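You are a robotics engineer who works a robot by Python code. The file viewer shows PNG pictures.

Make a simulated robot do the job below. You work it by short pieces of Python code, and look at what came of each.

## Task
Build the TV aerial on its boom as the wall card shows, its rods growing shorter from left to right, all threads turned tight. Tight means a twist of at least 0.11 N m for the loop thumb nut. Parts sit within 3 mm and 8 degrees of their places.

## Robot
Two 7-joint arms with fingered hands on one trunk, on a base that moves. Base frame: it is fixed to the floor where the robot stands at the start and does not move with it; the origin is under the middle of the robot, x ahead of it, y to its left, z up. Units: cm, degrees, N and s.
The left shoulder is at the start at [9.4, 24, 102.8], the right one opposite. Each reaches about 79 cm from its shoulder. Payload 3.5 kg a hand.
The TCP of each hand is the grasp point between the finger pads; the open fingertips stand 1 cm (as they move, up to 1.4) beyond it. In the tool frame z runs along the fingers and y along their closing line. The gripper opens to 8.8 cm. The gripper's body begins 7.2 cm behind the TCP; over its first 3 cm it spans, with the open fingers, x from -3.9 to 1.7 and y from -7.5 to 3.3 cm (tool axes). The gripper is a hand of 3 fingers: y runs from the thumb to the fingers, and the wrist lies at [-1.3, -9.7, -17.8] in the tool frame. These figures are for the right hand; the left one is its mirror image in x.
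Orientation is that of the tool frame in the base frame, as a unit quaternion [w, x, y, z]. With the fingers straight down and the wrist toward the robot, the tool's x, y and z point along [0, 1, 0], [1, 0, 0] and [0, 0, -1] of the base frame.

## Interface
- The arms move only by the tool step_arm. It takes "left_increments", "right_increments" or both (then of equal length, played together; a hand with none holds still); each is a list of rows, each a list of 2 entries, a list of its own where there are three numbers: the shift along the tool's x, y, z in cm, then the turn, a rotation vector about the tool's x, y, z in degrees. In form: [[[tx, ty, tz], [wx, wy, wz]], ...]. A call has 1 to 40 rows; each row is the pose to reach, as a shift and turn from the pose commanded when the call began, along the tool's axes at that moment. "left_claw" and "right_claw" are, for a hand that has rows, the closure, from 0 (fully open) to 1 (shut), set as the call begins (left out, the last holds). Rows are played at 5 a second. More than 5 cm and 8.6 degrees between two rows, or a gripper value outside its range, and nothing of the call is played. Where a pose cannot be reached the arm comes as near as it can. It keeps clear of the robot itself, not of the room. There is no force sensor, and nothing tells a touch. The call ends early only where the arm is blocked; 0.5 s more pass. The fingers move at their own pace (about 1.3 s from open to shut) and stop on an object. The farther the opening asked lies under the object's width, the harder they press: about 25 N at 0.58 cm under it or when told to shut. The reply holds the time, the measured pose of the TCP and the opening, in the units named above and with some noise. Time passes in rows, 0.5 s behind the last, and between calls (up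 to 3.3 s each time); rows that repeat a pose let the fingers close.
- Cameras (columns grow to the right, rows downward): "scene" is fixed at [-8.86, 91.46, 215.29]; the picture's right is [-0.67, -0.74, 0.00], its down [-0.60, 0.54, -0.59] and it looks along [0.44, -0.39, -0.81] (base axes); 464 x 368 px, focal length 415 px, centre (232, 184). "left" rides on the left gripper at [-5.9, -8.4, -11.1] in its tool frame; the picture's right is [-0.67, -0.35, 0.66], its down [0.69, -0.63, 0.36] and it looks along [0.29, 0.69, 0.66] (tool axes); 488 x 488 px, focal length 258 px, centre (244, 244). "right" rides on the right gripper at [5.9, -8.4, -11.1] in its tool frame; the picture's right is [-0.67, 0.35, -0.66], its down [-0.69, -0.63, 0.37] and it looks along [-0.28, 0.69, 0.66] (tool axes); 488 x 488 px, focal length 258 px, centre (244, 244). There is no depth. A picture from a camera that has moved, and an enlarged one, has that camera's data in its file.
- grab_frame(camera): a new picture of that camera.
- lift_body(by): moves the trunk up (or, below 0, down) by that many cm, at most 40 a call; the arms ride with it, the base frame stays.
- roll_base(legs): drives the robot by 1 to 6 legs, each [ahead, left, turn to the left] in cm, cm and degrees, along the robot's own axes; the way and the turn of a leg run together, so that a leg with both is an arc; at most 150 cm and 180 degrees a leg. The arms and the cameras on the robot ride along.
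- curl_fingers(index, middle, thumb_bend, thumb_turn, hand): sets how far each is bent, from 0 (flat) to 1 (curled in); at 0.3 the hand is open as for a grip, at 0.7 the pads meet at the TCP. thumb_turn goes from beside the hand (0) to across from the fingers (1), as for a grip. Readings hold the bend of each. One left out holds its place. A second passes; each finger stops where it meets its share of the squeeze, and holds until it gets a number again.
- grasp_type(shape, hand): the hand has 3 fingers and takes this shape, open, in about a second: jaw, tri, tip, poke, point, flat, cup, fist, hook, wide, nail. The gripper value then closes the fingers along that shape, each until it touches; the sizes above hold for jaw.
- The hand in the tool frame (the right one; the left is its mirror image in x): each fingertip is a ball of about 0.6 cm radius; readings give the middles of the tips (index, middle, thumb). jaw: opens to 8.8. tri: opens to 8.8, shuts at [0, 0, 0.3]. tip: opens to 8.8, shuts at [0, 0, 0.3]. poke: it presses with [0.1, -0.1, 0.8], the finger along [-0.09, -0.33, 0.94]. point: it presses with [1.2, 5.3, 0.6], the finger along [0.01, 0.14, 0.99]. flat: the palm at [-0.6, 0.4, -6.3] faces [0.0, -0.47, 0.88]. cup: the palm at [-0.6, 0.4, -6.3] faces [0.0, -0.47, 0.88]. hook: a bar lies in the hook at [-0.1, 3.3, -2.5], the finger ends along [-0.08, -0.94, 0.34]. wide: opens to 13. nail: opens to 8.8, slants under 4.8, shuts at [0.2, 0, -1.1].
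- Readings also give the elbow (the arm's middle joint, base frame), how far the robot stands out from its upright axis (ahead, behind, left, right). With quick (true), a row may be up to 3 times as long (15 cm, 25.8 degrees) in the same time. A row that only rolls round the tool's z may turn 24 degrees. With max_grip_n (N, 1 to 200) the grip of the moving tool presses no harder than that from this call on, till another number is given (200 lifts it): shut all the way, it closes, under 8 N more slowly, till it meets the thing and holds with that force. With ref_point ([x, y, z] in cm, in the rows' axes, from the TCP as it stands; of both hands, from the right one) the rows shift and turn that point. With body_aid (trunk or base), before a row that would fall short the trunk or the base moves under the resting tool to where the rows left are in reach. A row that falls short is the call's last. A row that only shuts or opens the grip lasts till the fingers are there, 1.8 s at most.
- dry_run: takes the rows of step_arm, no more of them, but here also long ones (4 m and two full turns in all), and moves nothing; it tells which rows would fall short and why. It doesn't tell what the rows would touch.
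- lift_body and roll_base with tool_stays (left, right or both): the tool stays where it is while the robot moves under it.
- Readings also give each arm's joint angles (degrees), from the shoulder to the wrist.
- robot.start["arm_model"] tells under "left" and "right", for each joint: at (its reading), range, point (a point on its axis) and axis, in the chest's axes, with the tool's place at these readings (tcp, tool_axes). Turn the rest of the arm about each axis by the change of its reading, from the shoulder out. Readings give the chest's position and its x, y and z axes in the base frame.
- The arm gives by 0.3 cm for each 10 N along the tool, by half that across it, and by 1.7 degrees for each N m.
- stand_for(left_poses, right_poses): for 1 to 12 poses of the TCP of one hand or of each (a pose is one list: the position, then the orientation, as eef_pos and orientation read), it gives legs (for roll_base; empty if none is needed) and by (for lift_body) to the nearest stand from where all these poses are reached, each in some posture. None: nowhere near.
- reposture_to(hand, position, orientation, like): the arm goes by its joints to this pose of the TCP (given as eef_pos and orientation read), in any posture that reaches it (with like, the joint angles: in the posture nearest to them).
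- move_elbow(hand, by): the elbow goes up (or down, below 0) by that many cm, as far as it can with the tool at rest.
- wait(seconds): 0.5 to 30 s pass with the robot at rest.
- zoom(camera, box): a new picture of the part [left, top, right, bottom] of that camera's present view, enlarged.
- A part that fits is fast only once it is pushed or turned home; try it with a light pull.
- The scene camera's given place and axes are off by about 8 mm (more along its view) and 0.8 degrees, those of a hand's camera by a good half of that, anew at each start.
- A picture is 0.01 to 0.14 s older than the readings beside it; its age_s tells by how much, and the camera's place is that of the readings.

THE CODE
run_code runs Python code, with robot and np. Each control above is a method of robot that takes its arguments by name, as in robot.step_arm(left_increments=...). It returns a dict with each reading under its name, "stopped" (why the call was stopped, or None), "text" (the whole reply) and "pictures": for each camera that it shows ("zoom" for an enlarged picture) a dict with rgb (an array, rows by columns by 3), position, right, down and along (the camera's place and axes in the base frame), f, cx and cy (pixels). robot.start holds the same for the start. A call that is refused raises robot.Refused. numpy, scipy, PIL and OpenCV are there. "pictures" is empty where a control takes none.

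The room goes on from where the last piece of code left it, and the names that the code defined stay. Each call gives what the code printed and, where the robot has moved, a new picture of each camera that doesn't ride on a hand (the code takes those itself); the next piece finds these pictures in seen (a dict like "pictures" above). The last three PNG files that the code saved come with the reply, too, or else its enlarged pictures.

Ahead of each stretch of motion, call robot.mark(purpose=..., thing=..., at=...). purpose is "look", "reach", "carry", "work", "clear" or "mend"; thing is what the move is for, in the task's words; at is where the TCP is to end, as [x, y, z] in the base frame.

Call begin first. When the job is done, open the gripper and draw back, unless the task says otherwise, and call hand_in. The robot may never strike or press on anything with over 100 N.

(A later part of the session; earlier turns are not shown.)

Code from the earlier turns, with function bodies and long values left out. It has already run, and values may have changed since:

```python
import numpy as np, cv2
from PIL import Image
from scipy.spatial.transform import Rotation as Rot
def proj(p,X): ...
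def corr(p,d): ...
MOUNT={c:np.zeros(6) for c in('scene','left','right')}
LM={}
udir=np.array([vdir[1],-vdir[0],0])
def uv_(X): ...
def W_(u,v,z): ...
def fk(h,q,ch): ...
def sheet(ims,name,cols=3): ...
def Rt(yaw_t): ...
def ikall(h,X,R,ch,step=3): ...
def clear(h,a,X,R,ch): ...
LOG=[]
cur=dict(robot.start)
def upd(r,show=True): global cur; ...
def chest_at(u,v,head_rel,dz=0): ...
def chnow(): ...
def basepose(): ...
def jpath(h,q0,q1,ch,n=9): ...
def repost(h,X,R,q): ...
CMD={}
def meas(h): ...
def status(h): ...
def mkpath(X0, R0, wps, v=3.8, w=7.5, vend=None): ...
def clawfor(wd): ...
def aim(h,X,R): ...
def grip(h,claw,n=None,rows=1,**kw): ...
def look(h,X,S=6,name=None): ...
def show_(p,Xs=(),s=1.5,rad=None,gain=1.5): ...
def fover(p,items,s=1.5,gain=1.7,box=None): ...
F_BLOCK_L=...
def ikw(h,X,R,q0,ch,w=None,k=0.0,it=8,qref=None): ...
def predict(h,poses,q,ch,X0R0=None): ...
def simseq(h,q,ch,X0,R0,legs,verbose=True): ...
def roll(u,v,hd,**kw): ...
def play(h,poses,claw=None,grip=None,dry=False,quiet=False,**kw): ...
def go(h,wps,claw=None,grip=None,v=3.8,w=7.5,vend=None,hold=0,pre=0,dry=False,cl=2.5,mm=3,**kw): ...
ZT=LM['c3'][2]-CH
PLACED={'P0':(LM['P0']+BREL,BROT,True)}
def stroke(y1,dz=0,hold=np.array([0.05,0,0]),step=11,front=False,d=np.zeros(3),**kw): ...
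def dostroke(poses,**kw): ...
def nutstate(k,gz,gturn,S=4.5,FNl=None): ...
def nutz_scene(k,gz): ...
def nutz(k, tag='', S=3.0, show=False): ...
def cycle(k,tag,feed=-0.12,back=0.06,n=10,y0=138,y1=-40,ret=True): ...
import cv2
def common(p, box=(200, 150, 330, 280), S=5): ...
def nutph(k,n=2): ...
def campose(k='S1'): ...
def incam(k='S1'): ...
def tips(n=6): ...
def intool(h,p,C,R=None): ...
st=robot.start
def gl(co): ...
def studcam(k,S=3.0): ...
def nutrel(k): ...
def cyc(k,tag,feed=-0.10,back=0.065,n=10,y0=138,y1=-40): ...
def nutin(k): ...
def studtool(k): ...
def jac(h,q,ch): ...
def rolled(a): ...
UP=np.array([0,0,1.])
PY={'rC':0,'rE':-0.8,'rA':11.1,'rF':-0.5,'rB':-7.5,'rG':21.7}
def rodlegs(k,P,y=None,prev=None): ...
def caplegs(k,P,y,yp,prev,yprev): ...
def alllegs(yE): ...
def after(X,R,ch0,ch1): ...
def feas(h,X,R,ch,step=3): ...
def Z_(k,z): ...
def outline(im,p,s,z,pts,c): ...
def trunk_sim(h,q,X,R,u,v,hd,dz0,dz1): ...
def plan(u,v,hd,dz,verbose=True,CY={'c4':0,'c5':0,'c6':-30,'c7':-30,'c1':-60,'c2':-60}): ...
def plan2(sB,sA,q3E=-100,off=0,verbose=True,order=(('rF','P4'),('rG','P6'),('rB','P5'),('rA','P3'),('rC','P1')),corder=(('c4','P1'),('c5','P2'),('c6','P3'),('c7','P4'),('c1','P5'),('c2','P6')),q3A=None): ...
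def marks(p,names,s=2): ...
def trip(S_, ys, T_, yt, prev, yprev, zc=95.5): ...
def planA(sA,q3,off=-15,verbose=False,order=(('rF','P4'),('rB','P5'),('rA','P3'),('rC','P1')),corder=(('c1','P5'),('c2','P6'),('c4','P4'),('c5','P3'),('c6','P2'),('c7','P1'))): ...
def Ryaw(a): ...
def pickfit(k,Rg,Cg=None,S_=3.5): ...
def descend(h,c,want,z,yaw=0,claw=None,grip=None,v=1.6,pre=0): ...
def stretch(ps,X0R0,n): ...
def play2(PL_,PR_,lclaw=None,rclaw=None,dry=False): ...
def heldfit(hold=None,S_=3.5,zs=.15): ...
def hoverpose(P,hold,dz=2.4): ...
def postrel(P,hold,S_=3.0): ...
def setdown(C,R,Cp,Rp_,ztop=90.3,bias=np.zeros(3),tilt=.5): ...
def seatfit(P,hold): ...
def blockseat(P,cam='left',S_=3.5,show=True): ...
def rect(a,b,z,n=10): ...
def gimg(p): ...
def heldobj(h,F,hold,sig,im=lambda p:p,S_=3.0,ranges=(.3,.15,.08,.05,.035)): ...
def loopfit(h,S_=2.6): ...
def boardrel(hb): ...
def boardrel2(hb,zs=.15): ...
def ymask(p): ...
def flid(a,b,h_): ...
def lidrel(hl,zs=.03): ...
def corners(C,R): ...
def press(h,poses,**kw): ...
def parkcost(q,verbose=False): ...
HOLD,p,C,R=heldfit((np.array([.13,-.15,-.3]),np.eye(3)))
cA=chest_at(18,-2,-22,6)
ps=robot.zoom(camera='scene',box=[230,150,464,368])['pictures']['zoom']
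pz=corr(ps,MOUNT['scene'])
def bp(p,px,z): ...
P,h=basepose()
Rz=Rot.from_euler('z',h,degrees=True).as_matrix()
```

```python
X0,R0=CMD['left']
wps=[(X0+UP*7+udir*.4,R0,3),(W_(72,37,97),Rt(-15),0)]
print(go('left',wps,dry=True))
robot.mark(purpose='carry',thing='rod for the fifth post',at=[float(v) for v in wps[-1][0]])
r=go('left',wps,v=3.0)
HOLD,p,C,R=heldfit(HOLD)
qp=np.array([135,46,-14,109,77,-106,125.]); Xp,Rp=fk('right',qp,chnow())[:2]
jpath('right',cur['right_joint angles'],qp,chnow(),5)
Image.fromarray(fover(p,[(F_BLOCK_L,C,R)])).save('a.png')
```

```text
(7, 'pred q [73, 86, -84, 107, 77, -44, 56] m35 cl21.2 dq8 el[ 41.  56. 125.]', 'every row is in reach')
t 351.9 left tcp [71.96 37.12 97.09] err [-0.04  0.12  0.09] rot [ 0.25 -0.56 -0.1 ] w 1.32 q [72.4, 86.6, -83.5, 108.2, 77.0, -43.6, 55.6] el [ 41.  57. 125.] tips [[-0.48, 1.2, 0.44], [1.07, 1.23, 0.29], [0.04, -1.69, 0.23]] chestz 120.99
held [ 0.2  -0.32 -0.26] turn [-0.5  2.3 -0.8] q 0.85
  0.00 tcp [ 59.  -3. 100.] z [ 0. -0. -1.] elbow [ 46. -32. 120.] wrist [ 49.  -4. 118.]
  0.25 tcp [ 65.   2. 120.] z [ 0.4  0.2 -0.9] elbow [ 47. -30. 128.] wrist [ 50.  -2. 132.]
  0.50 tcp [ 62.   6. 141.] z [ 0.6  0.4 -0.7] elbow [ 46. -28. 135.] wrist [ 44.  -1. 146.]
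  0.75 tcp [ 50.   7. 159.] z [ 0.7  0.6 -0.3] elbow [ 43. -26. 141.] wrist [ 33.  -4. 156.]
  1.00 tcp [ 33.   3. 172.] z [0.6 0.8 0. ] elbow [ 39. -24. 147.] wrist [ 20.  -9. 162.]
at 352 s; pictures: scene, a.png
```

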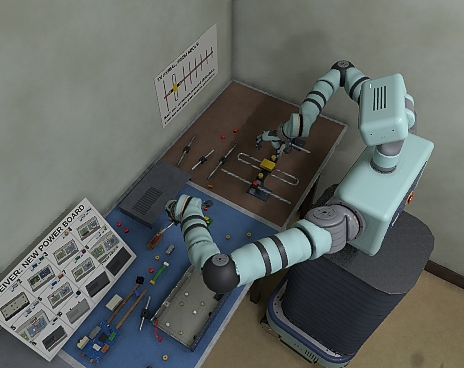

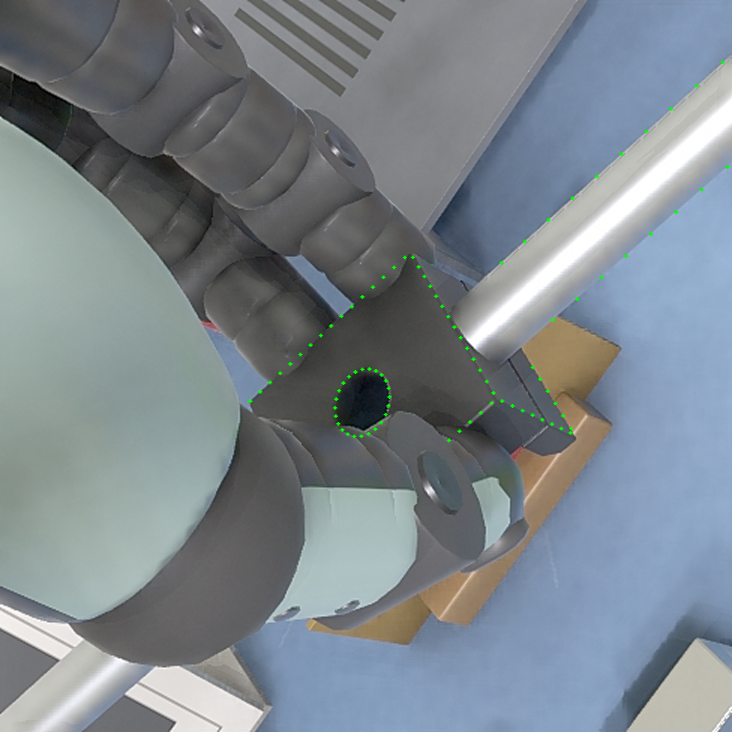

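```python
last=None
for l in LOG:
    if 'left_fingertips' in l and l['left_gripper_width']<2.3:
        t=(l['left_gripper_width'],l['left_fingertips'],l['left_shape'])
        if last is None or abs(t[0]-last[0])>0.03 or np.abs(np.array(t[1])-np.array(last[1])).max()>0.03: print(l['time_s'],t)
        last=t
```

```text
15.8 (0.18, [[-0.49, 0.7, 0.37], [0.79, 0.59, 0.33], [0.04, -0.53, 0.19]], 'jaw')
20.4 (1.83, [[-0.47, 1.41, 0.3], [1.04, 1.31, 0.28], [-0.05, -1.64, 0.22]], 'jaw')
23.2 (1.73, [[-0.46, 1.27, 0.25], [0.92, 1.28, 0.23], [0.14, -1.62, 0.22]], 'jaw')
24.5 (1.68, [[-0.46, 1.27, 0.25], [0.92, 1.28, 0.23], [-0.05, -1.51, 0.22]], 'jaw')
298.6 (1.84, [[-0.5, 1.3, 0.32], [0.91, 1.39, 0.29], [0.01, -1.59, 0.2]], 'jaw')
301.8 (1.69, [[-0.41, 1.35, 0.36], [0.87, 1.32, 0.26], [0.04, -1.59, 0.16]], 'jaw')
306.8 (1.62, [[-0.6, 1.34, 0.37], [0.87, 1.32, 0.26], [-0.21, -1.6, 0.17]], 'jaw')
308.1 (1.66, [[-0.48, 1.38, 0.35], [0.99, 1.3, 0.33], [-0.21, -1.6, 0.17]], 'jaw')
349.7 (1.6, [[-0.48, 1.2, 0.44], [0.89, 1.29, 0.36], [0.04, -1.69, 0.23]], 'jaw')
351.9 (1.32, [[-0.48, 1.2, 0.44], [1.07, 1.23, 0.29], [0.04, -1.69, 0.23]], 'jaw')
at 352 s; pictures: none, as the robot has not moved
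```

```python
robot.mark(purpose='clear',thing='right hand, away from the yellow lid',at=[float(v) for v in Xp])
r=repost('right',Xp,Rp,qp)
print([l for l in r['text'].split('\n') if not l.startswith(('left_','right_'))])
status('left')
```

```text
t 353.7 right tcp [ 33.47   3.43 171.85] err [ 0.21  0.06 -0.07] rot [ 0.6  -0.15  0.17] w 6.07 q [136.4, 47.9, -15.6, 108.2, 78.3, -104.5, 125.2] el [ 38. -25. 147.] tips [[0.48, 3.58, 0.38], [-0.88, 3.62, 0.39], [0.02, -3.7, 0.29]] chestz 120.81
['time_s: 353.7', 'trunk travel left (down, up): [-28.5, 16.9]', 'robot x, y, heading: [14.84, 13.07, 11.7]', 'stands out: [55.7, 24.4, 58.1, 37.5]', 'chest position: [14.48, 12.95, 120.81]', 'chest axes: [[0.9762, 0.2016, -0.0801], [-0.2024, 0.9793, -0.001], [0.0783, 0.0172, 0.9968]]']
t 353.7 left tcp [72.15 36.99 96.94] err [ 0.15 -0.01 -0.06] rot [ 0.25 -0.56 -0.18] w 1.33 q [72.6, 86.6, -83.5, 108.0, 77.4, -43.8, 55.3] el [ 41.  56. 125.] tips [[-0.48, 1.2, 0.44], [1.0, 1.39, 0.37], [0.11, -1.65, 0.12]] chestz 120.81
at 354 s; pictures: scene
```

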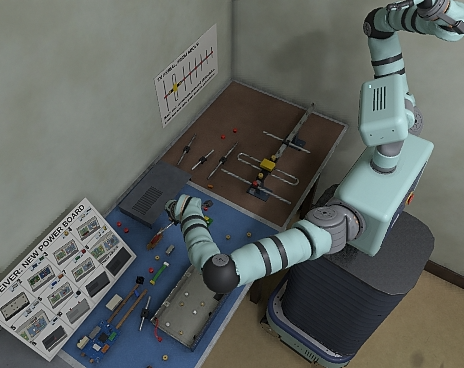

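```python
Xe,_=after(*CMD['left'],chest_at(18.07,8.1,-5.5,16),chest_at(17.9,-2,-22,16))
robot.mark(purpose='carry',thing='rod for the fifth post',at=[float(v) for v in Xe])
r=roll(17.9,-2,-22)
print(r['stands out'],uv_(chnow()[0]))
```

```text
leg [  2.3  -9.9 -16.5] -> [18.1  -2.21  0.  ] -21.6 []
t 355.7 left tcp [77.86 10.59 97.12] err [ 0.12 -0.08 -0.05] rot [ 0.17 -0.32 -0.14] w 1.32 q [72.7, 86.6, -83.4, 108.3, 77.1, -44.1, 55.9] el [ 54.  38. 125.] tips [[-0.48, 1.2, 0.44], [0.98, 1.3, 0.3], [0.11, -1.65, 0.12]] chestz 120.98
t 355.7 right tcp [ 31.27 -10.88 171.95] err [-0.   -0.12  0.  ] rot [0. 0. 0.] w 6.07 q [136.3, 47.8, -15.6, 108.6, 77.7, -104.4, 125.4] el [ 28. -39. 147.] tips [[0.48, 3.58, 0.38], [-0.88, 3.62, 0.39], [0.02, -3.7, 0.29]] chestz 120.98
[55.6, 25.5, 58.0, 37.6] [ 17.58  -1.94 120.98]
at 356 s; pictures: scene
```

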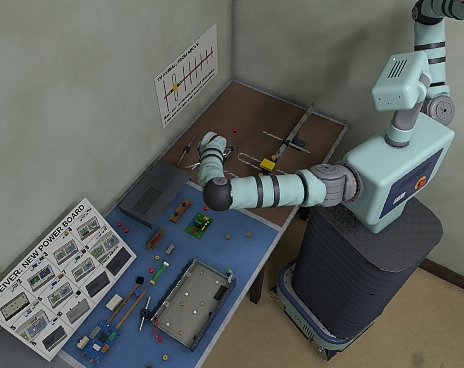

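```python
Xr,Rr=meas('right'); q=np.array(cur['right_joint angles'])
for dz in np.linspace(16,6,6)[1:]:
    ch=chest_at(18.1,-2.2,-21.6,dz); q=ikw('right',Xr+UP*(dz-16),Rr,q,ch,it=6); P_=fk('right',q,ch)[2]
    print(dz,q.round(0),uv_(P_[3]).round(0),uv_(P_[5]).round(0))
q1=trunk_sim('left',np.array(cur['left_joint angles']),*meas('left'),18.1,-2.2,-21.6,16,6); print(q1.round(0))
cA=chest_at(18.1,-2.2,-21.6,6)
Xh,Rh=hoverpose('P4',HOLD)
q2,X2,R2,o=simseq('left',q1,cA,*CMD['left'],[('P4',[(W_(63,-24,97),Rt(-85),6),(Xh,Rh,0)])])
```

```text
14.0 [ 139.   48.  -16.  108.   79. -106.  126.] [ 29. -39. 145.] [ 15. -19. 160.]
12.0 [ 142.   48.  -16.  108.   79. -107.  127.] [ 29. -39. 143.] [ 15. -19. 158.]
10.0 [ 145.   48.  -16.  107.   80. -108.  127.] [ 29. -39. 141.] [ 15. -19. 156.]
8.0 [ 148.   48.  -17.  106.   81. -110.  127.] [ 30. -39. 140.] [ 15. -19. 154.]
6.0 [ 151.   47.  -17.  106.   82. -111.  128.] [ 30. -39. 138.] [ 15. -19. 152.]
[ 88. 101. -76. 118.  97. -58.  52.]
P4       n14 q [100, 28, -74, 88, 101, -61, 31] m22 cl13.6 err0.0 dq7 |q6|min 58 el [ 64.   6. 112.]
at 356 s; pictures: none, as the robot has not moved
```

```python
robot.mark(purpose='carry',thing='rod for the fifth post',at=[float(v) for v in meas('left')[0]])
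r=upd(robot.lift_body(by=-10,tool_stays='left'),False)
print([l for l in r['text'].split('\n') if not l.startswith(('left_','right_'))])
for h in('left','right'): status(h)
for h in('left','right'): CMD[h]=aim(h,*meas(h))
HOLD,p,C,R=heldfit(HOLD)
Xh,Rh=hoverpose('P4',HOLD)
wps=[(W_(63,-24,97),Rt(-85),6),(Xh,Rh,0)]
print(go('left',wps,dry=True), uv_(chnow()[0]), uv_(cA[0]))
Image.fromarray(fover(p,[(F_BLOCK_L,C,R)])).save('a.png')
```

```text
['time_s: 357.9', 'trunk travel left (down, up): [-18.5, 27.0]', 'robot x, y, heading: [17.95, 3.25, -4.4]', 'stands out: [55.6, 25.5, 59.1, 39.8]', 'chest position: [20.81, 3.19, 110.58]', 'chest axes: [[0.9778, -0.0794, -0.1938], [0.0807, 0.9967, -0.001], [0.1932, -0.0147, 0.981]]']
t 357.9 left tcp [77.85 10.7  97.1 ] err [ 0.1   0.03 -0.07] rot [ 0.1  -0.23 -0.14] w 1.32 q [87.3, 100.5, -76.1, 117.9, 96.6, -57.6, 52.1] el [ 53.  40. 119.] tips [[-0.48, 1.2, 0.44], [0.98, 1.3, 0.3], [0.0, -1.7, 0.21]] chestz 110.58
t 357.9 right tcp [ 31.22 -10.66 161.98] err [-0.05  0.09 -9.97] rot [ 0.19 -0.18  0.2 ] w 6.07 q [152.8, 55.0, -25.3, 106.0, 83.4, -101.8, 129.3] el [ 26. -41. 138.] tips [[0.48, 3.58, 0.38], [-0.88, 3.62, 0.39], [0.02, -3.7, 0.29]] chestz 110.58
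held [ 0.22 -0.28 -0.29] turn [-0.2  2.3  0.1] q 0.84
(15, 'pred q [99, 27, -75, 87, 100, -60, 31] m23 cl13.7 dq6 el[ 63.   6. 112.]', 'every row is in reach') [ 20.82  -3.09 110.58] [ 21.4  -3.4 110.3]
at 358 s; pictures: scene, a.png
```

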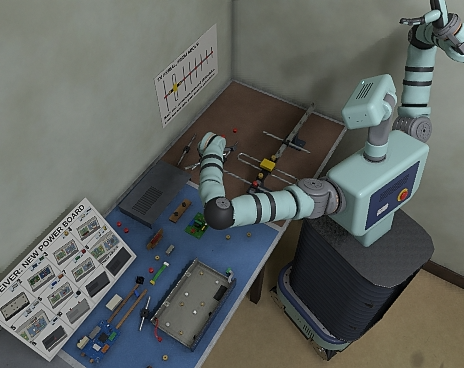

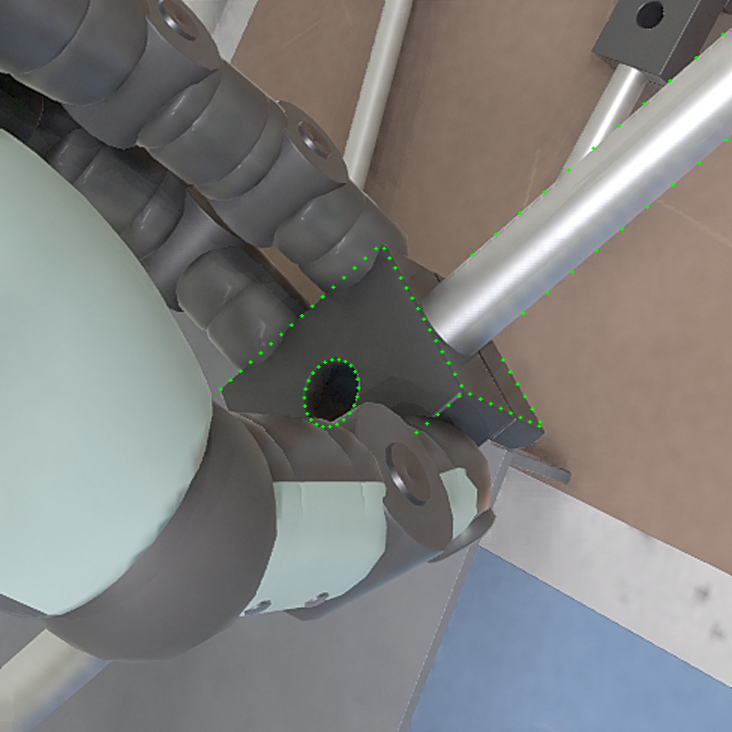

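```python
robot.mark(purpose='carry',thing='rod for the fifth post',at=[float(v) for v in Z_('P4',90.1)])
r=go('left',wps)
HOLD,C,R,Cp,Rp_,im=postrel('P4',HOLD)
Image.fromarray(im).save('a.png')
```

```text
t 361.9 left tcp [ 58.68 -32.49  93.63] err [ 0.12 -0.02  0.23] rot [-0.02 -0.36 -0.22] w 1.32 q [98.8, 27.5, -73.7, 87.4, 100.1, -61.4, 31.8] el [ 63.   6. 112.] tips [[-0.48, 1.2, 0.44], [0.98, 1.3, 0.3], [0.0, -1.7, 0.21]] chestz 110.46
held [ 0.23 -0.27 -0.29] turn [1.  2.4 0. ] q 0.84
P4 post [ 58.92 -32.25  91.23] q 0.57 hole bottom - tip [ 0.19 -0.03  1.54] top z 93.77 turn (u,v,z) [0.86 0.13 0.21]
at 362 s; pictures: scene, a.png
```

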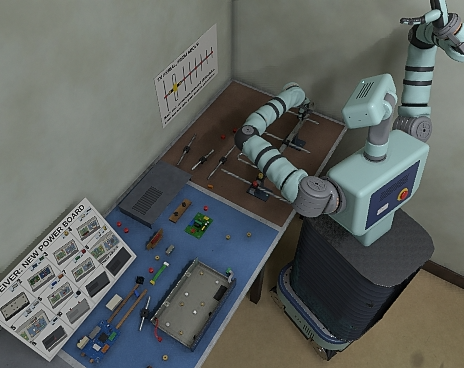

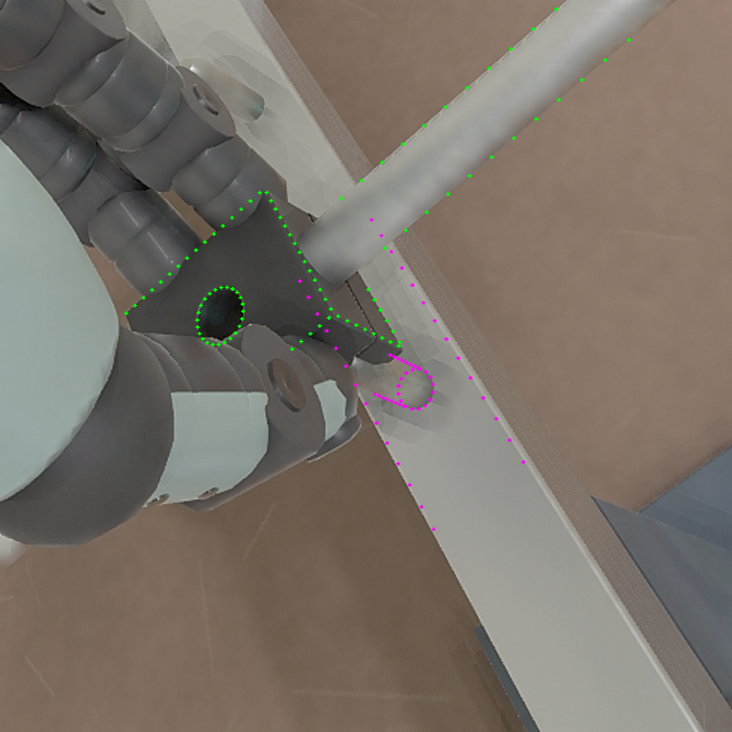

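```python
r=setdown(C,R,Cp,Rp_,ztop=90.35)
print(cur['chest axes'][2])
HOLD2,C,R,im=seatfit('P4',HOLD)
Image.fromarray(im).save('a.png')
```

```text
t 363.4 left tcp [ 58.62 -32.62  90.09] err [ 0.26 -0.19  0.11] rot [-0.07 -0.26  0.03] w 1.33 q [95.9, 26.7, -76.2, 87.4, 95.6, -57.3, 30.7] el [ 64.   6. 110.] tips [[-0.48, 1.2, 0.44], [0.95, 1.18, 0.25], [0.0, -1.7, 0.21]] chestz 110.43
[0.1936, -0.0162, 0.981]
held [ 0.21 -0.23 -0.25] turn [ 1.6  2.5 -0.5] q 0.84
block [ 58.95 -32.34  90.28] turn [ 1.08 -0.19  0.18]
at 363 s; pictures: scene, a.png
```

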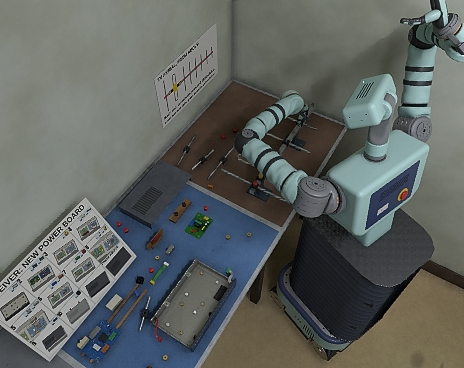

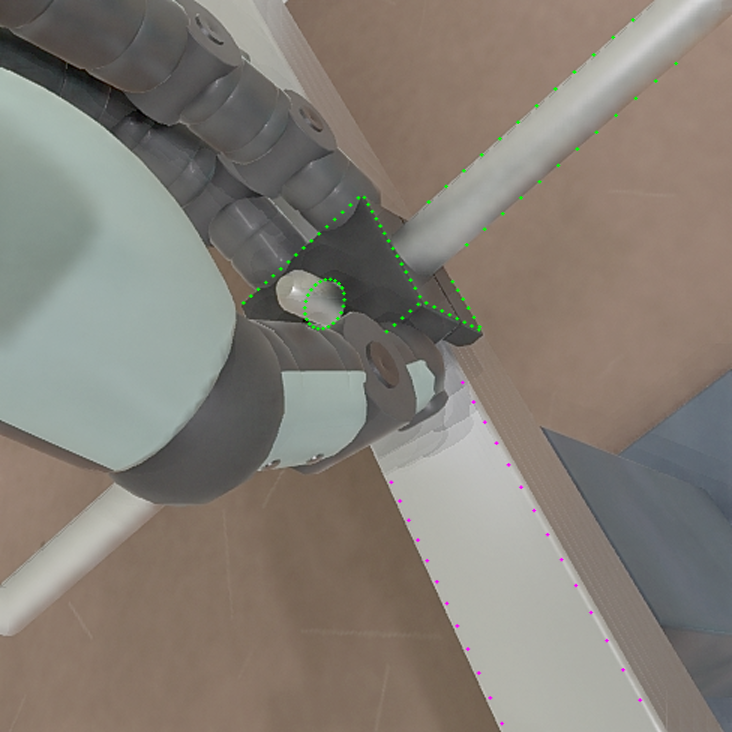

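```python
robot.mark(purpose='clear',thing='rod on the fifth post',at=[float(v) for v in Z_('P4',95)])
r=grip('left',clawfor(3.1))
C,R,im=blockseat('P4'); PLACED['P4']=(C,R,False)
Image.fromarray(im).save('a.png')
cA=chnow()
for z in(81.6,86,90):
    a=ikall('left',Z_('rG',z),Rt(21.7),cA,12); s=(a[:,5]>0)&(a[:,2]<0)
    print(z)
    for row in a[s]: print('   ',row[:8].round(0),uv_(row[8:]).round(0))
```

```text
t 364.8 left tcp [ 58.65 -32.63  90.08] err [ 0.29 -0.19  0.1 ] rot [-0.07 -0.26  0.03] w 3.02 q [95.9, 26.7, -76.2, 87.4, 95.6, -57.3, 30.7] el [ 64.   6. 110.] tips [[-0.46, 2.13, 0.33], [0.97, 2.29, 0.43], [-0.03, -2.17, 0.27]] chestz 110.42
P4 block [ 58.94 -32.33  90.26] turn [-0.1  0.4  0. ] q 0.80
81.6
    [-54. 109. -19.  63.  44.  28.  89.  12.] [ 45.  44. 117.]
    [-42. 110. -32.  64.  45.  29.  88.  24.] [ 46.  44. 117.]
    [-30. 110. -44.  64.  46.  29.  87.  36.] [ 46.  44. 118.]
    [-18. 111. -56.  65.  46.  29.  87.  36.] [ 46.  44. 118.]
    [ -6. 111. -68.  65.  45.  29.  86.  36.] [ 46.  44. 118.]
    [  6. 111. -80.  66.  45.  29.  86.  36.] [ 46.  44. 118.]
    [ 18. 111. -91.  66.  44.  29.  86.  36.] [ 46.  44. 118.]
    [  30.  111. -103.   66.   43.   29.   86.   36.] [ 46.  44. 118.]
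    [  42.  111. -115.   65.   42.   29.   86.   32.] [ 46.  44. 118.]
    [  54.  111. -126.   65.   42.   29.   86.   21.] [ 46.  44. 118.]
    [  66.  110. -138.   64.   41.   29.   86.    9.] [ 46.  43. 118.]
86
    [-66. 126. -35.  65.  71.  49.  76.   0.] [ 51.  39. 119.]
    [-54. 122. -39.  66.  64.  43.  79.  12.] [ 49.  40. 120.]
    [-42. 120. -45.  67.  58.  39.  81.  24.] [ 48.  41. 120.]
    [-30. 119. -53.  67.  53.  37.  84.  28.] [ 47.  42. 121.]
    [-18. 118. -62.  68.  49.  35.  86.  29.] [ 47.  42. 121.]
    [ -6. 117. -71.  68.  45.  33.  88.  30.] [ 46.  42. 121.]
    [  6. 117. -81.  69.  41.  32.  90.  30.] [ 46.  43. 121.]
    [ 18. 117. -90.  69.  37.  31.  93.  30.] [ 45.  43. 121.]
    [  30.  117. -100.   69.   32.   30.   95.   30.] [ 45.  43. 121.]
    [  42.  117. -109.   68.   27.   29.   98.   30.] [ 44.  43. 120.]
    [  54.  118. -119.   68.   21.   28.  102.   28.] [ 44.  44. 120.]
    [  66.  119. -127.   67.   14.   27.  106.   20.] [ 43.  44. 120.]
    [  78.  120. -135.   67.    5.   26.  113.   12.] [ 42.  44. 120.]
    [  90.  123. -141.   66.   -9.   26.  122.    6.] [ 41.  45. 119.]
    [ 102.  126. -145.   65.  -28.   27.  133.    2.] [ 39.  45. 118.]
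    [ 114.  132. -146.   65.  -52.   32.  145.    1.] [ 38.  46. 116.]
    [ 126.  138. -143.   64.  -76.   40.  153.    4.] [ 36.  46. 113.]
    [ 138.  145. -137.   63.  -98.   51.  153.    2.] [ 35.  46. 109.]
90
    [-66. 133. -48.  67.  75.  60.  76.   0.] [ 53.  37. 120.]
    [-54. 129. -50.  68.  68.  53.  78.  12.] [ 51.  38. 121.]
    [-42. 127. -54.  68.  62.  48.  81.  20.] [ 50.  39. 122.]
    [-30. 125. -60.  69.  55.  44.  84.  22.] [ 48.  40. 123.]
    [-18. 123. -66.  69.  49.  40.  87.  24.] [ 47.  40. 123.]
    [ -6. 122. -74.  70.  43.  38.  91.  25.] [ 46.  41. 123.]
    [  6. 122. -82.  70.  37.  35.  95.  25.] [ 45.  42. 123.]
    [ 18. 122. -89.  70.  30.  33.  99.  25.] [ 45.  42. 123.]
    [ 30. 122. -97.  70.  22.  32. 103.  25.] [ 44.  42. 123.]
    [  42.  122. -105.   70.   14.   31.  109.   25.] [ 43.  43. 123.]
    [  54.  123. -113.   69.    4.   30.  115.   24.] [ 42.  43. 122.]
    [  66.  124. -119.   69.   -7.   29.  122.   23.] [ 41.  44. 122.]
    [  78.  126. -125.   68.  -21.   30.  130.   21.] [ 40.  44. 121.]
    [  90.  129. -130.   68.  -37.   32.  139.   17.] [ 38.  45. 120.]
    [ 102.  132. -132.   67.  -54.   36.  147.   15.] [ 37.  45. 118.]
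    [ 114.  137. -133.   67.  -72.   42.  153.   10.] [ 35.  46. 116.]
    [ 126.  141. -131.   66.  -90.   51.  154.    6.] [ 34.  46. 112.]
    [ 138.  147. -127.   65. -108.   61.  152.    0.] [ 34.  46. 109.]
at 365 s; pictures: scene, a.png
```

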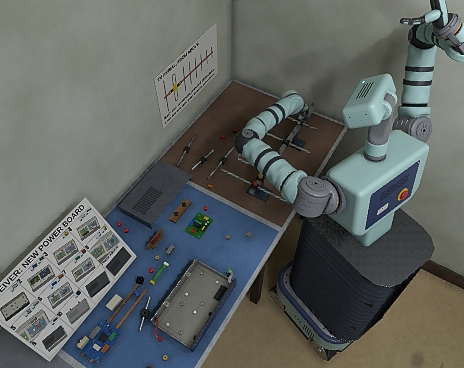

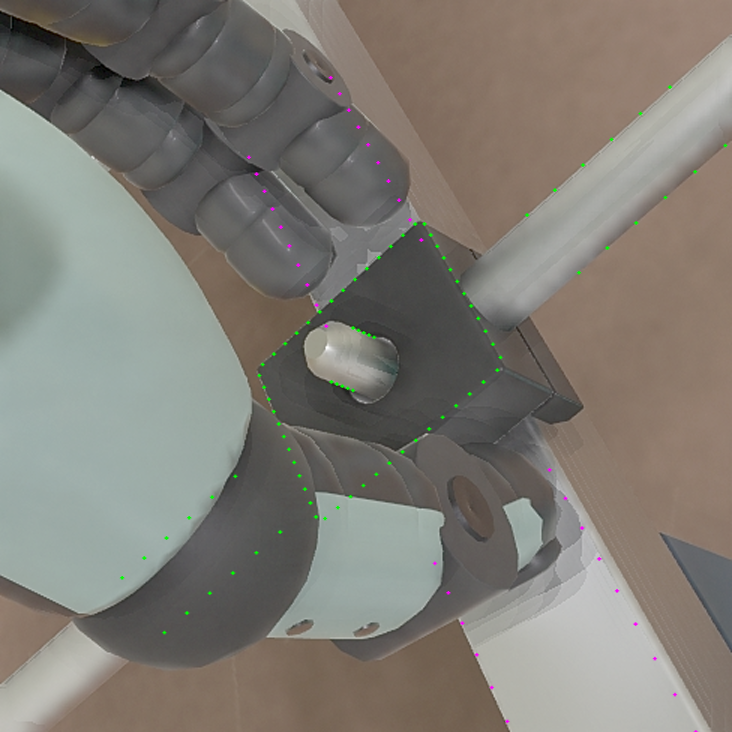

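```python
def jposes(h,q0,q1,ch,n): return [fk(h,np.array(q0)+(np.array(q1)-q0)*s,ch)[:2] for s in np.linspace(0,1,n+1)[1:]]
def showpred(h,poses,q,ch):
    o=predict(h,poses,q,ch)
    for (X,R),a in zip(poses,o): print('  ',uv_(X).round(0),'z',uv_(R[:,2]).round(2),'yaw %.0f'%np.degrees(np.arctan2(uv_(R[:,1])[1],uv_(R[:,1])[0])),a[:7].round(0).astype(int).tolist(),'m%.0f cl%.0f e%.1f dq%.0f'%(a[7],a[11],a[12],a[13]))
    return o
X0,R0=CMD['left']; q0=np.array(cur['left_joint angles'])
w1=[(X0+UP*6.5,R0,3),(W_(72,0,97),Rt(-35),8),(W_(80,32,92),Rt(15),0)]
p1=mkpath(X0,R0,w1); o=predict('left',p1,q0,cA); qm=o[-1,:7]; print(qm.round(0),o[:,7].min())
a=ikall('left',Z_('rG',90),Rt(21.7),cA,1); a=a[(a[:,5]>0)&(a[:,2]<0)]
for q1_ in(30,45,60):
    qb=a[np.argmin(np.abs(a[:,0]-q1_)),:7]; print(qb.round(0))
    pj=jposes('left',qm,qb,cA,10); showpred('left',pj,qm,cA)
```

```text
[ 82. 114. -90. 110.  80. -55.  83.] 15.932009774047401
[ 30. 122. -97.  70.  22.  32. 103.]
   [81. 36. 91.] z [ 0.05 -0.02 -1.  ] yaw 19 [79, 115, -93, 106, 75, -46, 85] m32 cl18 e0.0 dq8
   [81. 40. 89.] z [ 0.1  -0.02 -0.99] yaw 22 [77, 116, -97, 102, 69, -38, 87] m31 cl18 e0.0 dq8
   [81. 44. 89.] z [ 0.14 -0.02 -0.99] yaw 24 [75, 117, -100, 98, 63, -30, 88] m30 cl18 e0.0 dq8
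   [80. 47. 88.] z [ 0.17 -0.01 -0.98] yaw 25 [73, 118, -103, 94, 58, -21, 88] m29 cl18 e0.0 dq8
   [79. 51. 88.] z [ 0.19 -0.   -0.98] yaw 25 [71, 118, -106, 90, 56, -13, 86] m29 cl18 e0.0 dq8
   [77. 54. 88.] z [ 0.19  0.01 -0.98] yaw 25 [63, 119, -104, 86, 64, -5, 75] m28 cl18 e0.0 dq11
   [75. 58. 88.] z [ 0.17  0.01 -0.99] yaw 24 [23, 120, -78, 82, 63, 9, 77] m27 cl18 e0.0 dq40
   [73. 60. 88.] z [ 0.13  0.01 -0.99] yaw 23 [14, 121, -76, 78, 52, 19, 85] m26 cl18 e0.0 dq11
   [70. 63. 89.] z [ 0.07  0.01 -1.  ] yaw 22 [8, 121, -78, 74, 45, 27, 90] m26 cl18 e0.0 dq9
   [67. 65. 90.] z [-0.  0. -1.] yaw 22 [4, 122, -80, 70, 38, 36, 94] m25 cl18 e0.0 dq9
[  45.  123. -107.   70.   12.   30.  110.]
   [81. 36. 91.] z [ 0.07 -0.01 -1.  ] yaw 19 [79, 115, -93, 106, 74, -46, 86] m32 cl18 e0.0 dq8
   [82. 40. 90.] z [ 0.13 -0.01 -0.99] yaw 22 [77, 116, -96, 102, 67, -38, 88] m31 cl18 e0.0 dq8
   [82. 43. 90.] z [ 0.18 -0.01 -0.98] yaw 24 [75, 117, -99, 98, 60, -30, 90] m30 cl18 e0.0 dq8
   [81. 47. 89.] z [ 0.22  0.   -0.98] yaw 24 [74, 118, -103, 94, 54, -21, 92] m29 cl18 e0.0 dq8
   [80. 51. 89.] z [ 0.23  0.01 -0.97] yaw 24 [72, 119, -106, 90, 49, -13, 92] m28 cl18 e0.0 dq8
   [79. 54. 89.] z [ 0.23  0.01 -0.97] yaw 24 [67, 120, -106, 86, 52, -5, 85] m27 cl18 e0.0 dq9
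   [76. 57. 89.] z [ 0.2   0.01 -0.98] yaw 23 [41, 120, -90, 82, 56, 7, 81] m27 cl18 e0.0 dq26
   [74. 60. 89.] z [ 0.16  0.01 -0.99] yaw 22 [29, 121, -86, 78, 46, 16, 89] m26 cl18 e0.0 dq12
   [70. 63. 89.] z [ 0.09  0.01 -1.  ] yaw 21 [22, 121, -87, 74, 38, 25, 94] m26 cl18 e0.0 dq9
   [67. 65. 90.] z [-0.  0. -1.] yaw 22 [16, 122, -88, 70, 31, 34, 98] m25 cl18 e0.0 dq9
[  60.  124. -116.   69.   -1.   29.  118.]
   [82. 36. 92.] z [ 0.09 -0.01 -1.  ] yaw 19 [80, 115, -93, 106, 72, -46, 86] m32 cl18 e0.0 dq8
   [83. 40. 91.] z [ 0.17 -0.   -0.99] yaw 22 [78, 116, -96, 102, 64, -38, 90] m31 cl18 e0.0 dq8
   [83. 43. 91.] z [ 0.23  0.   -0.97] yaw 24 [76, 117, -99, 98, 56, -30, 93] m30 cl18 e0.0 dq8
   [83. 47. 91.] z [ 0.27  0.01 -0.96] yaw 24 [75, 118, -102, 94, 48, -21, 96] m29 cl18 e0.0 dq8
   [82. 51. 91.] z [ 0.29  0.02 -0.96] yaw 24 [75, 119, -106, 89, 41, -13, 98] m28 cl18 e0.0 dq8
   [80. 54. 90.] z [ 0.28  0.02 -0.96] yaw 23 [73, 120, -109, 85, 40, -5, 95] m27 cl18 e0.0 dq8
   [78. 57. 90.] z [ 0.25  0.02 -0.97] yaw 21 [60, 121, -103, 82, 41, 5, 92] m26 cl18 e0.0 dq13
   [75. 60. 90.] z [ 0.19  0.01 -0.98] yaw 21 [47, 121, -99, 78, 34, 14, 96] m26 cl18 e0.0 dq12
   [71. 62. 90.] z [ 0.11  0.01 -0.99] yaw 21 [39, 122, -98, 74, 27, 23, 100] m25 cl18 e0.0 dq9
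   [67. 65. 90.] z [-0.  0. -1.] yaw 22 [33, 122, -99, 70, 20, 32, 104] m25 cl18 e0.0 dq8
at 365 s; pictures: none, as the robot has not moved
```

```python
a=ikall('left',Z_('rG',90),Rt(21.7),cA,1); a=a[(a[:,5]>0)&(a[:,2]<0)]
best=[]
for um,vm,zm,ym in((78,28,95,10),(77,25,95,10),(79,30,94,15),(78,28,95,25),(76,28,93,20)):
  for q1_ in(55,65,75):
    w1=[(X0+UP*6.5,R0,3),(W_(71,-2,97),Rt(-40),8),(W_(um,vm,zm),Rt(ym),0)]
    o=predict('left',mkpath(X0,R0,w1),q0,cA); qm=o[-1,:7]; qb=a[np.argmin(np.abs(a[:,0]-q1_)),:7]
    pj=jposes('left',qm,qb,cA,6)
    wps=w1[:-1]+[(w1[-1][0],w1[-1][1],4)]+[(X,R,2.5) for X,R in pj]+[(Z_('rG',86)+udir*.3,Rt(21.7),0)]
    ps_=mkpath(X0,R0,wps,v=4.3,w=8); o=predict('left',ps_,q0,cA); U=np.array([uv_(X) for X,R in ps_])
    print((um,vm,zm,ym),q1_,len(ps_),o[-1,:7].round(0),'m%.0f cl%.0f e%.1f dq%.0f'%(o[:,7].min(),o[:,11].min(),o[:,12].max(),o[:,13].max()),'umax %.0f zmin(v<60) %.0f'%(U[:,0].max(),U[(U[:,1]<60)&(U[:,1]>0),2].min()), play('left',ps_[:40],dry=True).split('\n')[0][:150])
    best.append(((um,vm,zm,ym),q1_,wps))
```

```text
(78, 28, 95, 10) 55 29 [ 23. 116. -93.  68.  34.  30.  95.] m15 cl13 e0.0 dq23 umax 82 zmin(v<60) 90 every row is in reach
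(78, 28, 95, 10) 65 29 [  34.  117. -103.   68.   30.   29.   97.] m15 cl13 e0.0 dq17 umax 83 zmin(v<60) 91 every row is in reach
(78, 28, 95, 10) 75 29 [  45.  117. -111.   68.   25.   29.  100.] m15 cl13 e0.0 dq13 umax 84 zmin(v<60) 91 every row is in reach
(77, 25, 95, 10) 55 29 [ 26. 117. -96.  68.  32.  30.  96.] m14 cl13 e0.0 dq22 umax 82 zmin(v<60) 89 every row is in reach
(77, 25, 95, 10) 65 29 [  38.  117. -106.   68.   28.   29.   98.] m14 cl13 e0.0 dq15 umax 83 zmin(v<60) 90 every row is in reach
(77, 25, 95, 10) 75 29 [  50.  117. -115.   67.   23.   28.  101.] m14 cl13 e0.0 dq11 umax 84 zmin(v<60) 91 every row is in reach
(79, 30, 94, 15) 55 29 [ 24. 116. -94.  68.  33.  30.  95.] m15 cl13 e0.0 dq19 umax 82 zmin(v<60) 90 every row is in reach
(79, 30, 94, 15) 65 29 [  35.  117. -104.   68.   29.   29.   98.] m15 cl13 e0.0 dq15 umax 83 zmin(v<60) 91 every row is in reach
(79, 30, 94, 15) 75 30 [  47.  117. -113.   68.   24.   28.  101.] m15 cl13 e0.0 dq12 umax 84 zmin(v<60) 92 every row is in reach
(78, 28, 95, 25) 55 30 [ 28. 117. -98.  68.  32.  30.  96.] m14 cl13 e0.0 dq17 umax 83 zmin(v<60) 90 every row is in reach
(78, 28, 95, 25) 65 30 [  42.  117. -109.   68.   26.   29.   99.] m14 cl13 e0.0 dq12 umax 84 zmin(v<60) 90 every row is in reach
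(78, 28, 95, 25) 75 30 [  55.  117. -119.   67.   20.   28.  103.] m14 cl13 e0.0 dq12 umax 85 zmin(v<60) 91 every row is in reach
(76, 28, 93, 20) 55 29 [ 28. 117. -98.  68.  32.  30.  96.] m12 cl13 e0.0 dq17 umax 81 zmin(v<60) 89 every row is in reach
(76, 28, 93, 20) 65 29 [  41.  117. -108.   68.   27.   29.   99.] m12 cl13 e0.0 dq12 umax 82 zmin(v<60) 90 every row is in reach
(76, 28, 93, 20) 75 30 [  53.  117. -118.   67.   21.   28.  102.] m12 cl13 e0.0 dq10 umax 83 zmin(v<60) 91 every row is in reach
at 365 s; pictures: scene
```

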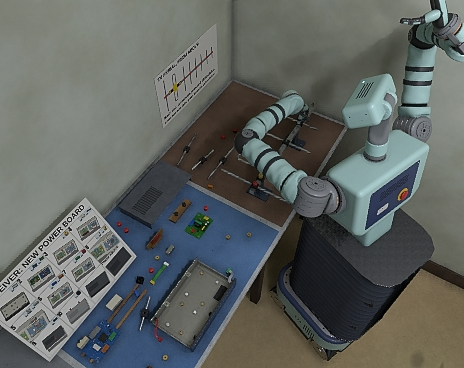

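```python
ps=robot.zoom(camera='scene',box=[20,170,220,368])['pictures']['zoom']; pz=corr(ps,MOUNT['scene'])
wps=[b for b in best if b[0]==(76,28,93,20) and b[1]==75][0][2]
ps_=mkpath(X0,R0,wps,v=4.3,w=8)
im=show_(pz,s=2.0,gain=1.4)
for X,R in ps_:
    q=proj(pz,np.r_[X[:2],ZT][None])[0]*2; cv2.circle(im,(int(q[0]),int(q[1])),3,(255,0,255),-1)
Image.fromarray(im).save('a.png')
S0=corr(seen['scene'],MOUNT['scene'])
print(uv_(bp(S0,(258/1.9,487/1.9),ZT)),uv_(bp(S0,(95/1.9,686/1.9),ZT)),[uv_(bp(S0,(164/1.9,377/1.9),z)).round(0) for z in(95,100,105)])
showpred('left',ps_,q0,cA);
```

```text
[82.96 50.31 80.28] [82.74 91.97 80.28] [array([105.,  46.,  95.]), array([102.,  48., 100.]), array([ 98.,  50., 105.])]
   [ 58. -32.  92.] z [-0.03 -0.01 -1.  ] yaw -90 [98, 28, -75, 88, 98, -59, 31] m51 cl13 e0.0 dq3
   [ 59. -31.  96.] z [-0.03 -0.01 -1.  ] yaw -88 [101, 31, -74, 91, 102, -62, 34] m53 cl15 e0.0 dq4
   [ 60. -28.  97.] z [-0.03 -0.01 -1.  ] yaw -82 [102, 39, -75, 99, 99, -62, 43] m45 cl15 e0.0 dq9
   [ 62. -24.  97.] z [-0.02 -0.01 -1.  ] yaw -76 [101, 46, -76, 106, 96, -63, 51] m38 cl16 e0.0 dq8
   [ 64. -20.  97.] z [-0.02 -0.01 -1.  ] yaw -70 [101, 53, -77, 112, 93, -64, 58] m32 cl17 e0.0 dq7
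   [ 65. -16.  97.] z [-0.01 -0.01 -1.  ] yaw -63 [100, 60, -77, 117, 91, -65, 63] m27 cl17 e0.0 dq7
   [ 67. -12.  97.] z [-0.01 -0.01 -1.  ] yaw -57 [99, 67, -78, 121, 90, -66, 67] m23 cl17 e0.0 dq7
   [68. -8. 97.] z [-0.01 -0.   -1.  ] yaw -51 [98, 74, -78, 124, 89, -66, 70] m20 cl18 e0.0 dq7
   [70. -5. 97.] z [-0. -0. -1.] yaw -44 [97, 80, -79, 126, 89, -67, 74] m18 cl18 e0.0 dq6
   [71. -1. 97.] z [-0. -0. -1.] yaw -37 [96, 86, -79, 128, 87, -68, 77] m16 cl18 e0.0 dq6
   [72.  3. 96.] z [-0. -0. -1.] yaw -29 [94, 92, -80, 130, 86, -68, 81] m14 cl18 e0.0 dq6
   [73.  7. 96.] z [ 0.  0. -1.] yaw -21 [92, 98, -81, 131, 84, -69, 85] m13 cl18 e0.0 dq5
   [73. 11. 95.] z [ 0.  0. -1.] yaw -14 [91, 103, -82, 132, 83, -69, 89] m12 cl18 e0.0 dq5
   [74. 15. 95.] z [ 0.  0. -1.] yaw -6 [89, 107, -84, 131, 81, -69, 92] m13 cl18 e0.0 dq4
   [74. 19. 94.] z [ 0.  0. -1.] yaw 2 [88, 111, -85, 130, 80, -69, 96] m14 cl18 e0.0 dq4
   [75. 23. 94.] z [ 0.  0. -1.] yaw 10 [86, 114, -86, 127, 80, -69, 98] m17 cl18 e0.0 dq3
   [76. 27. 93.] z [ 0.01 -0.   -1.  ] yaw 17 [85, 116, -88, 124, 78, -67, 101] m20 cl18 e0.0 dq3
   [78. 30. 93.] z [ 0.08 -0.02 -1.  ] yaw 22 [83, 117, -90, 120, 73, -62, 103] m24 cl18 e0.0 dq6
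   [80. 34. 93.] z [ 0.18 -0.04 -0.98] yaw 26 [81, 118, -93, 115, 64, -53, 106] m29 cl18 e0.0 dq9
   [82. 38. 93.] z [ 0.26 -0.04 -0.96] yaw 28 [80, 119, -96, 109, 55, -43, 108] m28 cl18 e0.0 dq10
   [83. 42. 93.] z [ 0.33 -0.04 -0.94] yaw 28 [79, 120, -100, 104, 45, -33, 111] m27 cl18 e0.0 dq10
   [83. 46. 93.] z [ 0.37 -0.03 -0.93] yaw 28 [79, 121, -104, 98, 36, -23, 113] m26 cl18 e0.0 dq10
   [82. 50. 93.] z [ 0.36 -0.03 -0.93] yaw 26 [79, 122, -109, 92, 28, -13, 112] m25 cl18 e0.0 dq10
   [80. 53. 92.] z [ 0.34 -0.02 -0.94] yaw 24 [77, 123, -111, 87, 25, -3, 109] m24 cl18 e0.0 dq10
   [77. 57. 91.] z [ 0.27 -0.02 -0.96] yaw 22 [67, 123, -108, 83, 24, 6, 107] m24 cl18 e0.0 dq10
   [74. 60. 91.] z [ 0.2  -0.01 -0.98] yaw 21 [60, 123, -107, 78, 20, 15, 107] m24 cl18 e0.0 dq8
   [71. 62. 90.] z [ 0.11 -0.01 -0.99] yaw 21 [53, 123, -106, 75, 15, 22, 110] m24 cl18 e0.0 dq7
   [68. 64. 90.] z [ 0.02 -0.   -1.  ] yaw 22 [48, 123, -108, 71, 11, 28, 111] m24 cl18 e0.0 dq7
   [67. 65. 87.] z [-0.  0. -1.] yaw 22 [51, 119, -114, 68, 16, 28, 106] m28 cl18 e0.0 dq6
   [67. 65. 86.] z [-0.  0. -1.] yaw 22 [53, 117, -118, 67, 21, 28, 102] m29 cl18 e0.0 dq5
at 365 s; pictures: a.png
```

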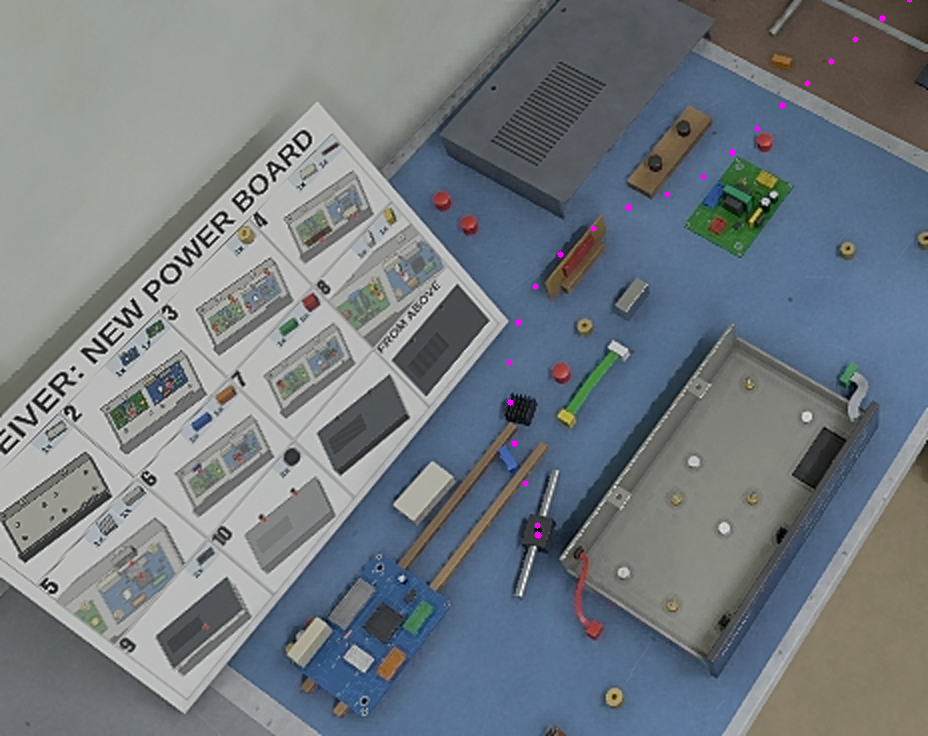

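```python
robot.mark(purpose='reach',thing='shortest rod',at=[float(v) for v in Z_('rG',81.6)])
r=go('left',wps,v=4.3,w=8)
C,R,c,yaw,im=pickfit('rG',Rt(PY['rG']))
pl=look('left',LM['rG'],1.6)
sheet([im,show_(pl,s=1.5)],'a.png',2)
```

```text
t 372.0 left tcp [67.2  64.96 85.85] err [ 0.12 -0.18 -0.15] rot [ 0.46 -0.09  0.15] w 3.07 q [51.3, 118.4, -115.5, 69.3, 21.2, 27.3, 102.4] el [ 44.  44. 121.] tips [[-0.46, 2.13, 0.33], [0.97, 2.29, 0.43], [-0.03, -2.17, 0.27]] chestz 110.42
rG [66.79 65.06 81.82] q 0.90 in tool [ 0.15 -0.21  3.79] turn about tool z -0.0
at 372 s; pictures: scene, a.png
```

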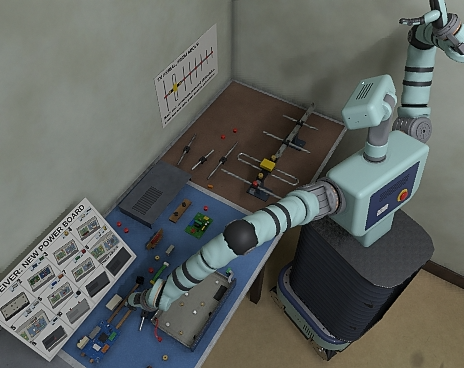

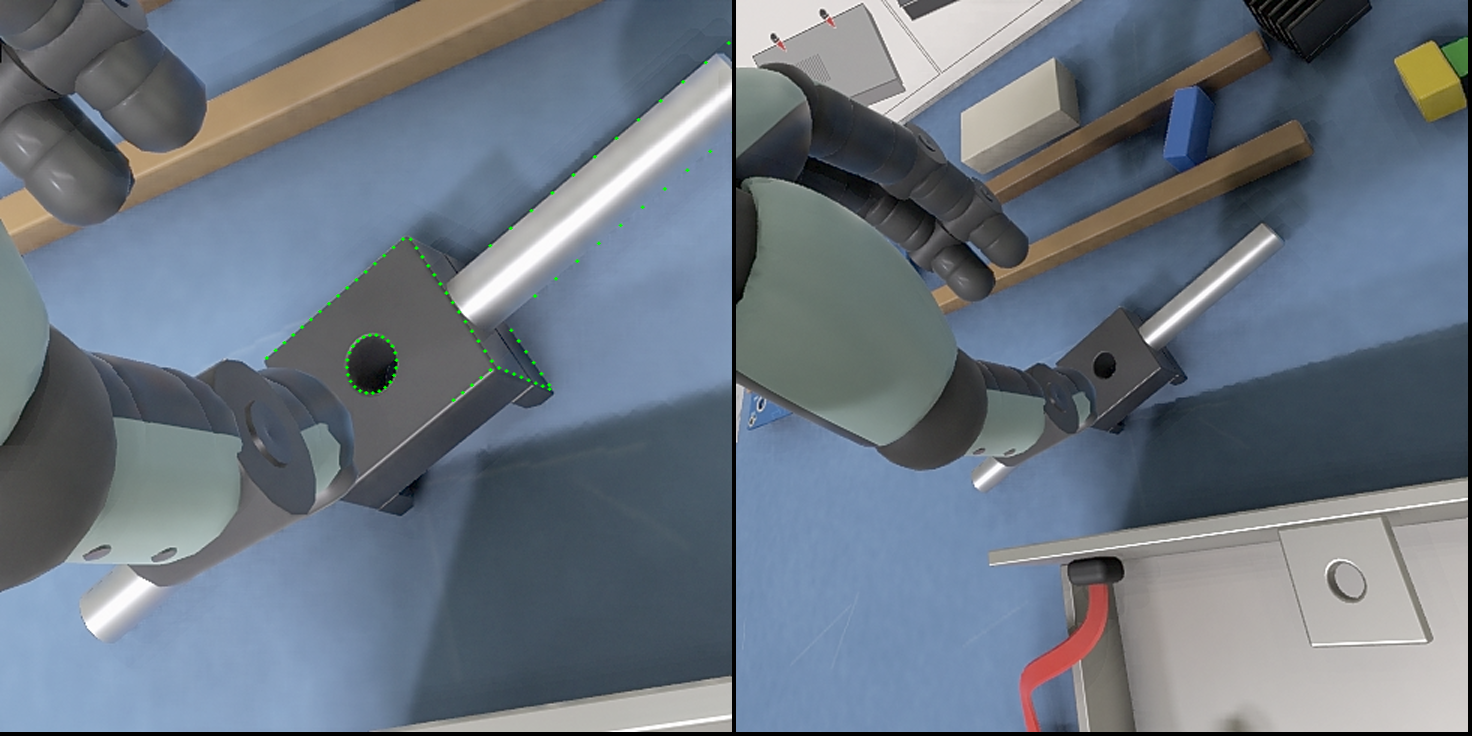

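```python
for z in(85.65,86.0,86.3): print(z,[uv_(bp(pl,a,z)).round(2) for a in[(169,367),(300,349),(488,319)]])
print([uv_(bp(pl,a,ZT)).round(2) for a in[(383,103),(136,208)]])
Xf=Z_('rG',81.58)-CMD['left'][1]@np.array([.15,-.25,0])
print(uv_(Xf), [uv_(Xf+CMD['left'][1]@np.array(a)).round(1) for a in([0,-4,-4.4],[1.2,-3.7,-4.4],[-1.2,-3.7,-4.4],[0,2.9,.3])])
```

```text
85.65 [array([62.39, 66.4 , 85.65]), array([62.35, 61.92, 85.65]), array([62.38, 57.71, 85.65])]
86.0 [array([62.36, 66.1 , 86.  ]), array([62.32, 61.76, 86.  ]), array([62.35, 57.68, 86.  ])]
86.3 [array([62.34, 65.85, 86.3 ]), array([62.29, 61.62, 86.3 ]), array([62.32, 57.65, 86.3 ])]
[array([71.23, 58.39, 80.28]), array([71.42, 72.81, 80.28])]
[67.07 65.09 81.58] [array([63.4, 63.6, 86. ]), array([63.2, 64.8, 86. ]), array([64.1, 62.6, 86. ]), array([69.8, 66.2, 81.3])]
at 372 s; pictures: none, as the robot has not moved
```

```python
r=descend('left',c,(0.15,-0.15),81.58,yaw,v=1.3)
C,R,c,yaw,im=pickfit('rG',Rt(PY['rG']))
Image.fromarray(im).save('a.png')
```

```text
t 373.3 left tcp [67.1  64.94 81.48] err [ 0.07 -0.17 -0.15] rot [ 0.41 -0.2   0.16] w 3.07 q [52.9, 111.8, -124.0, 66.7, 40.5, 28.0, 87.0] el [ 46.  44. 118.] tips [[-0.46, 2.13, 0.33], [0.97, 2.29, 0.43], [-0.03, -2.17, 0.27]] chestz 110.42
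rG [66.8  65.1  81.82] q 0.88 in tool [ 0.16 -0.04 -0.45] turn about tool z 0.0
at 373 s; pictures: scene, a.png
```

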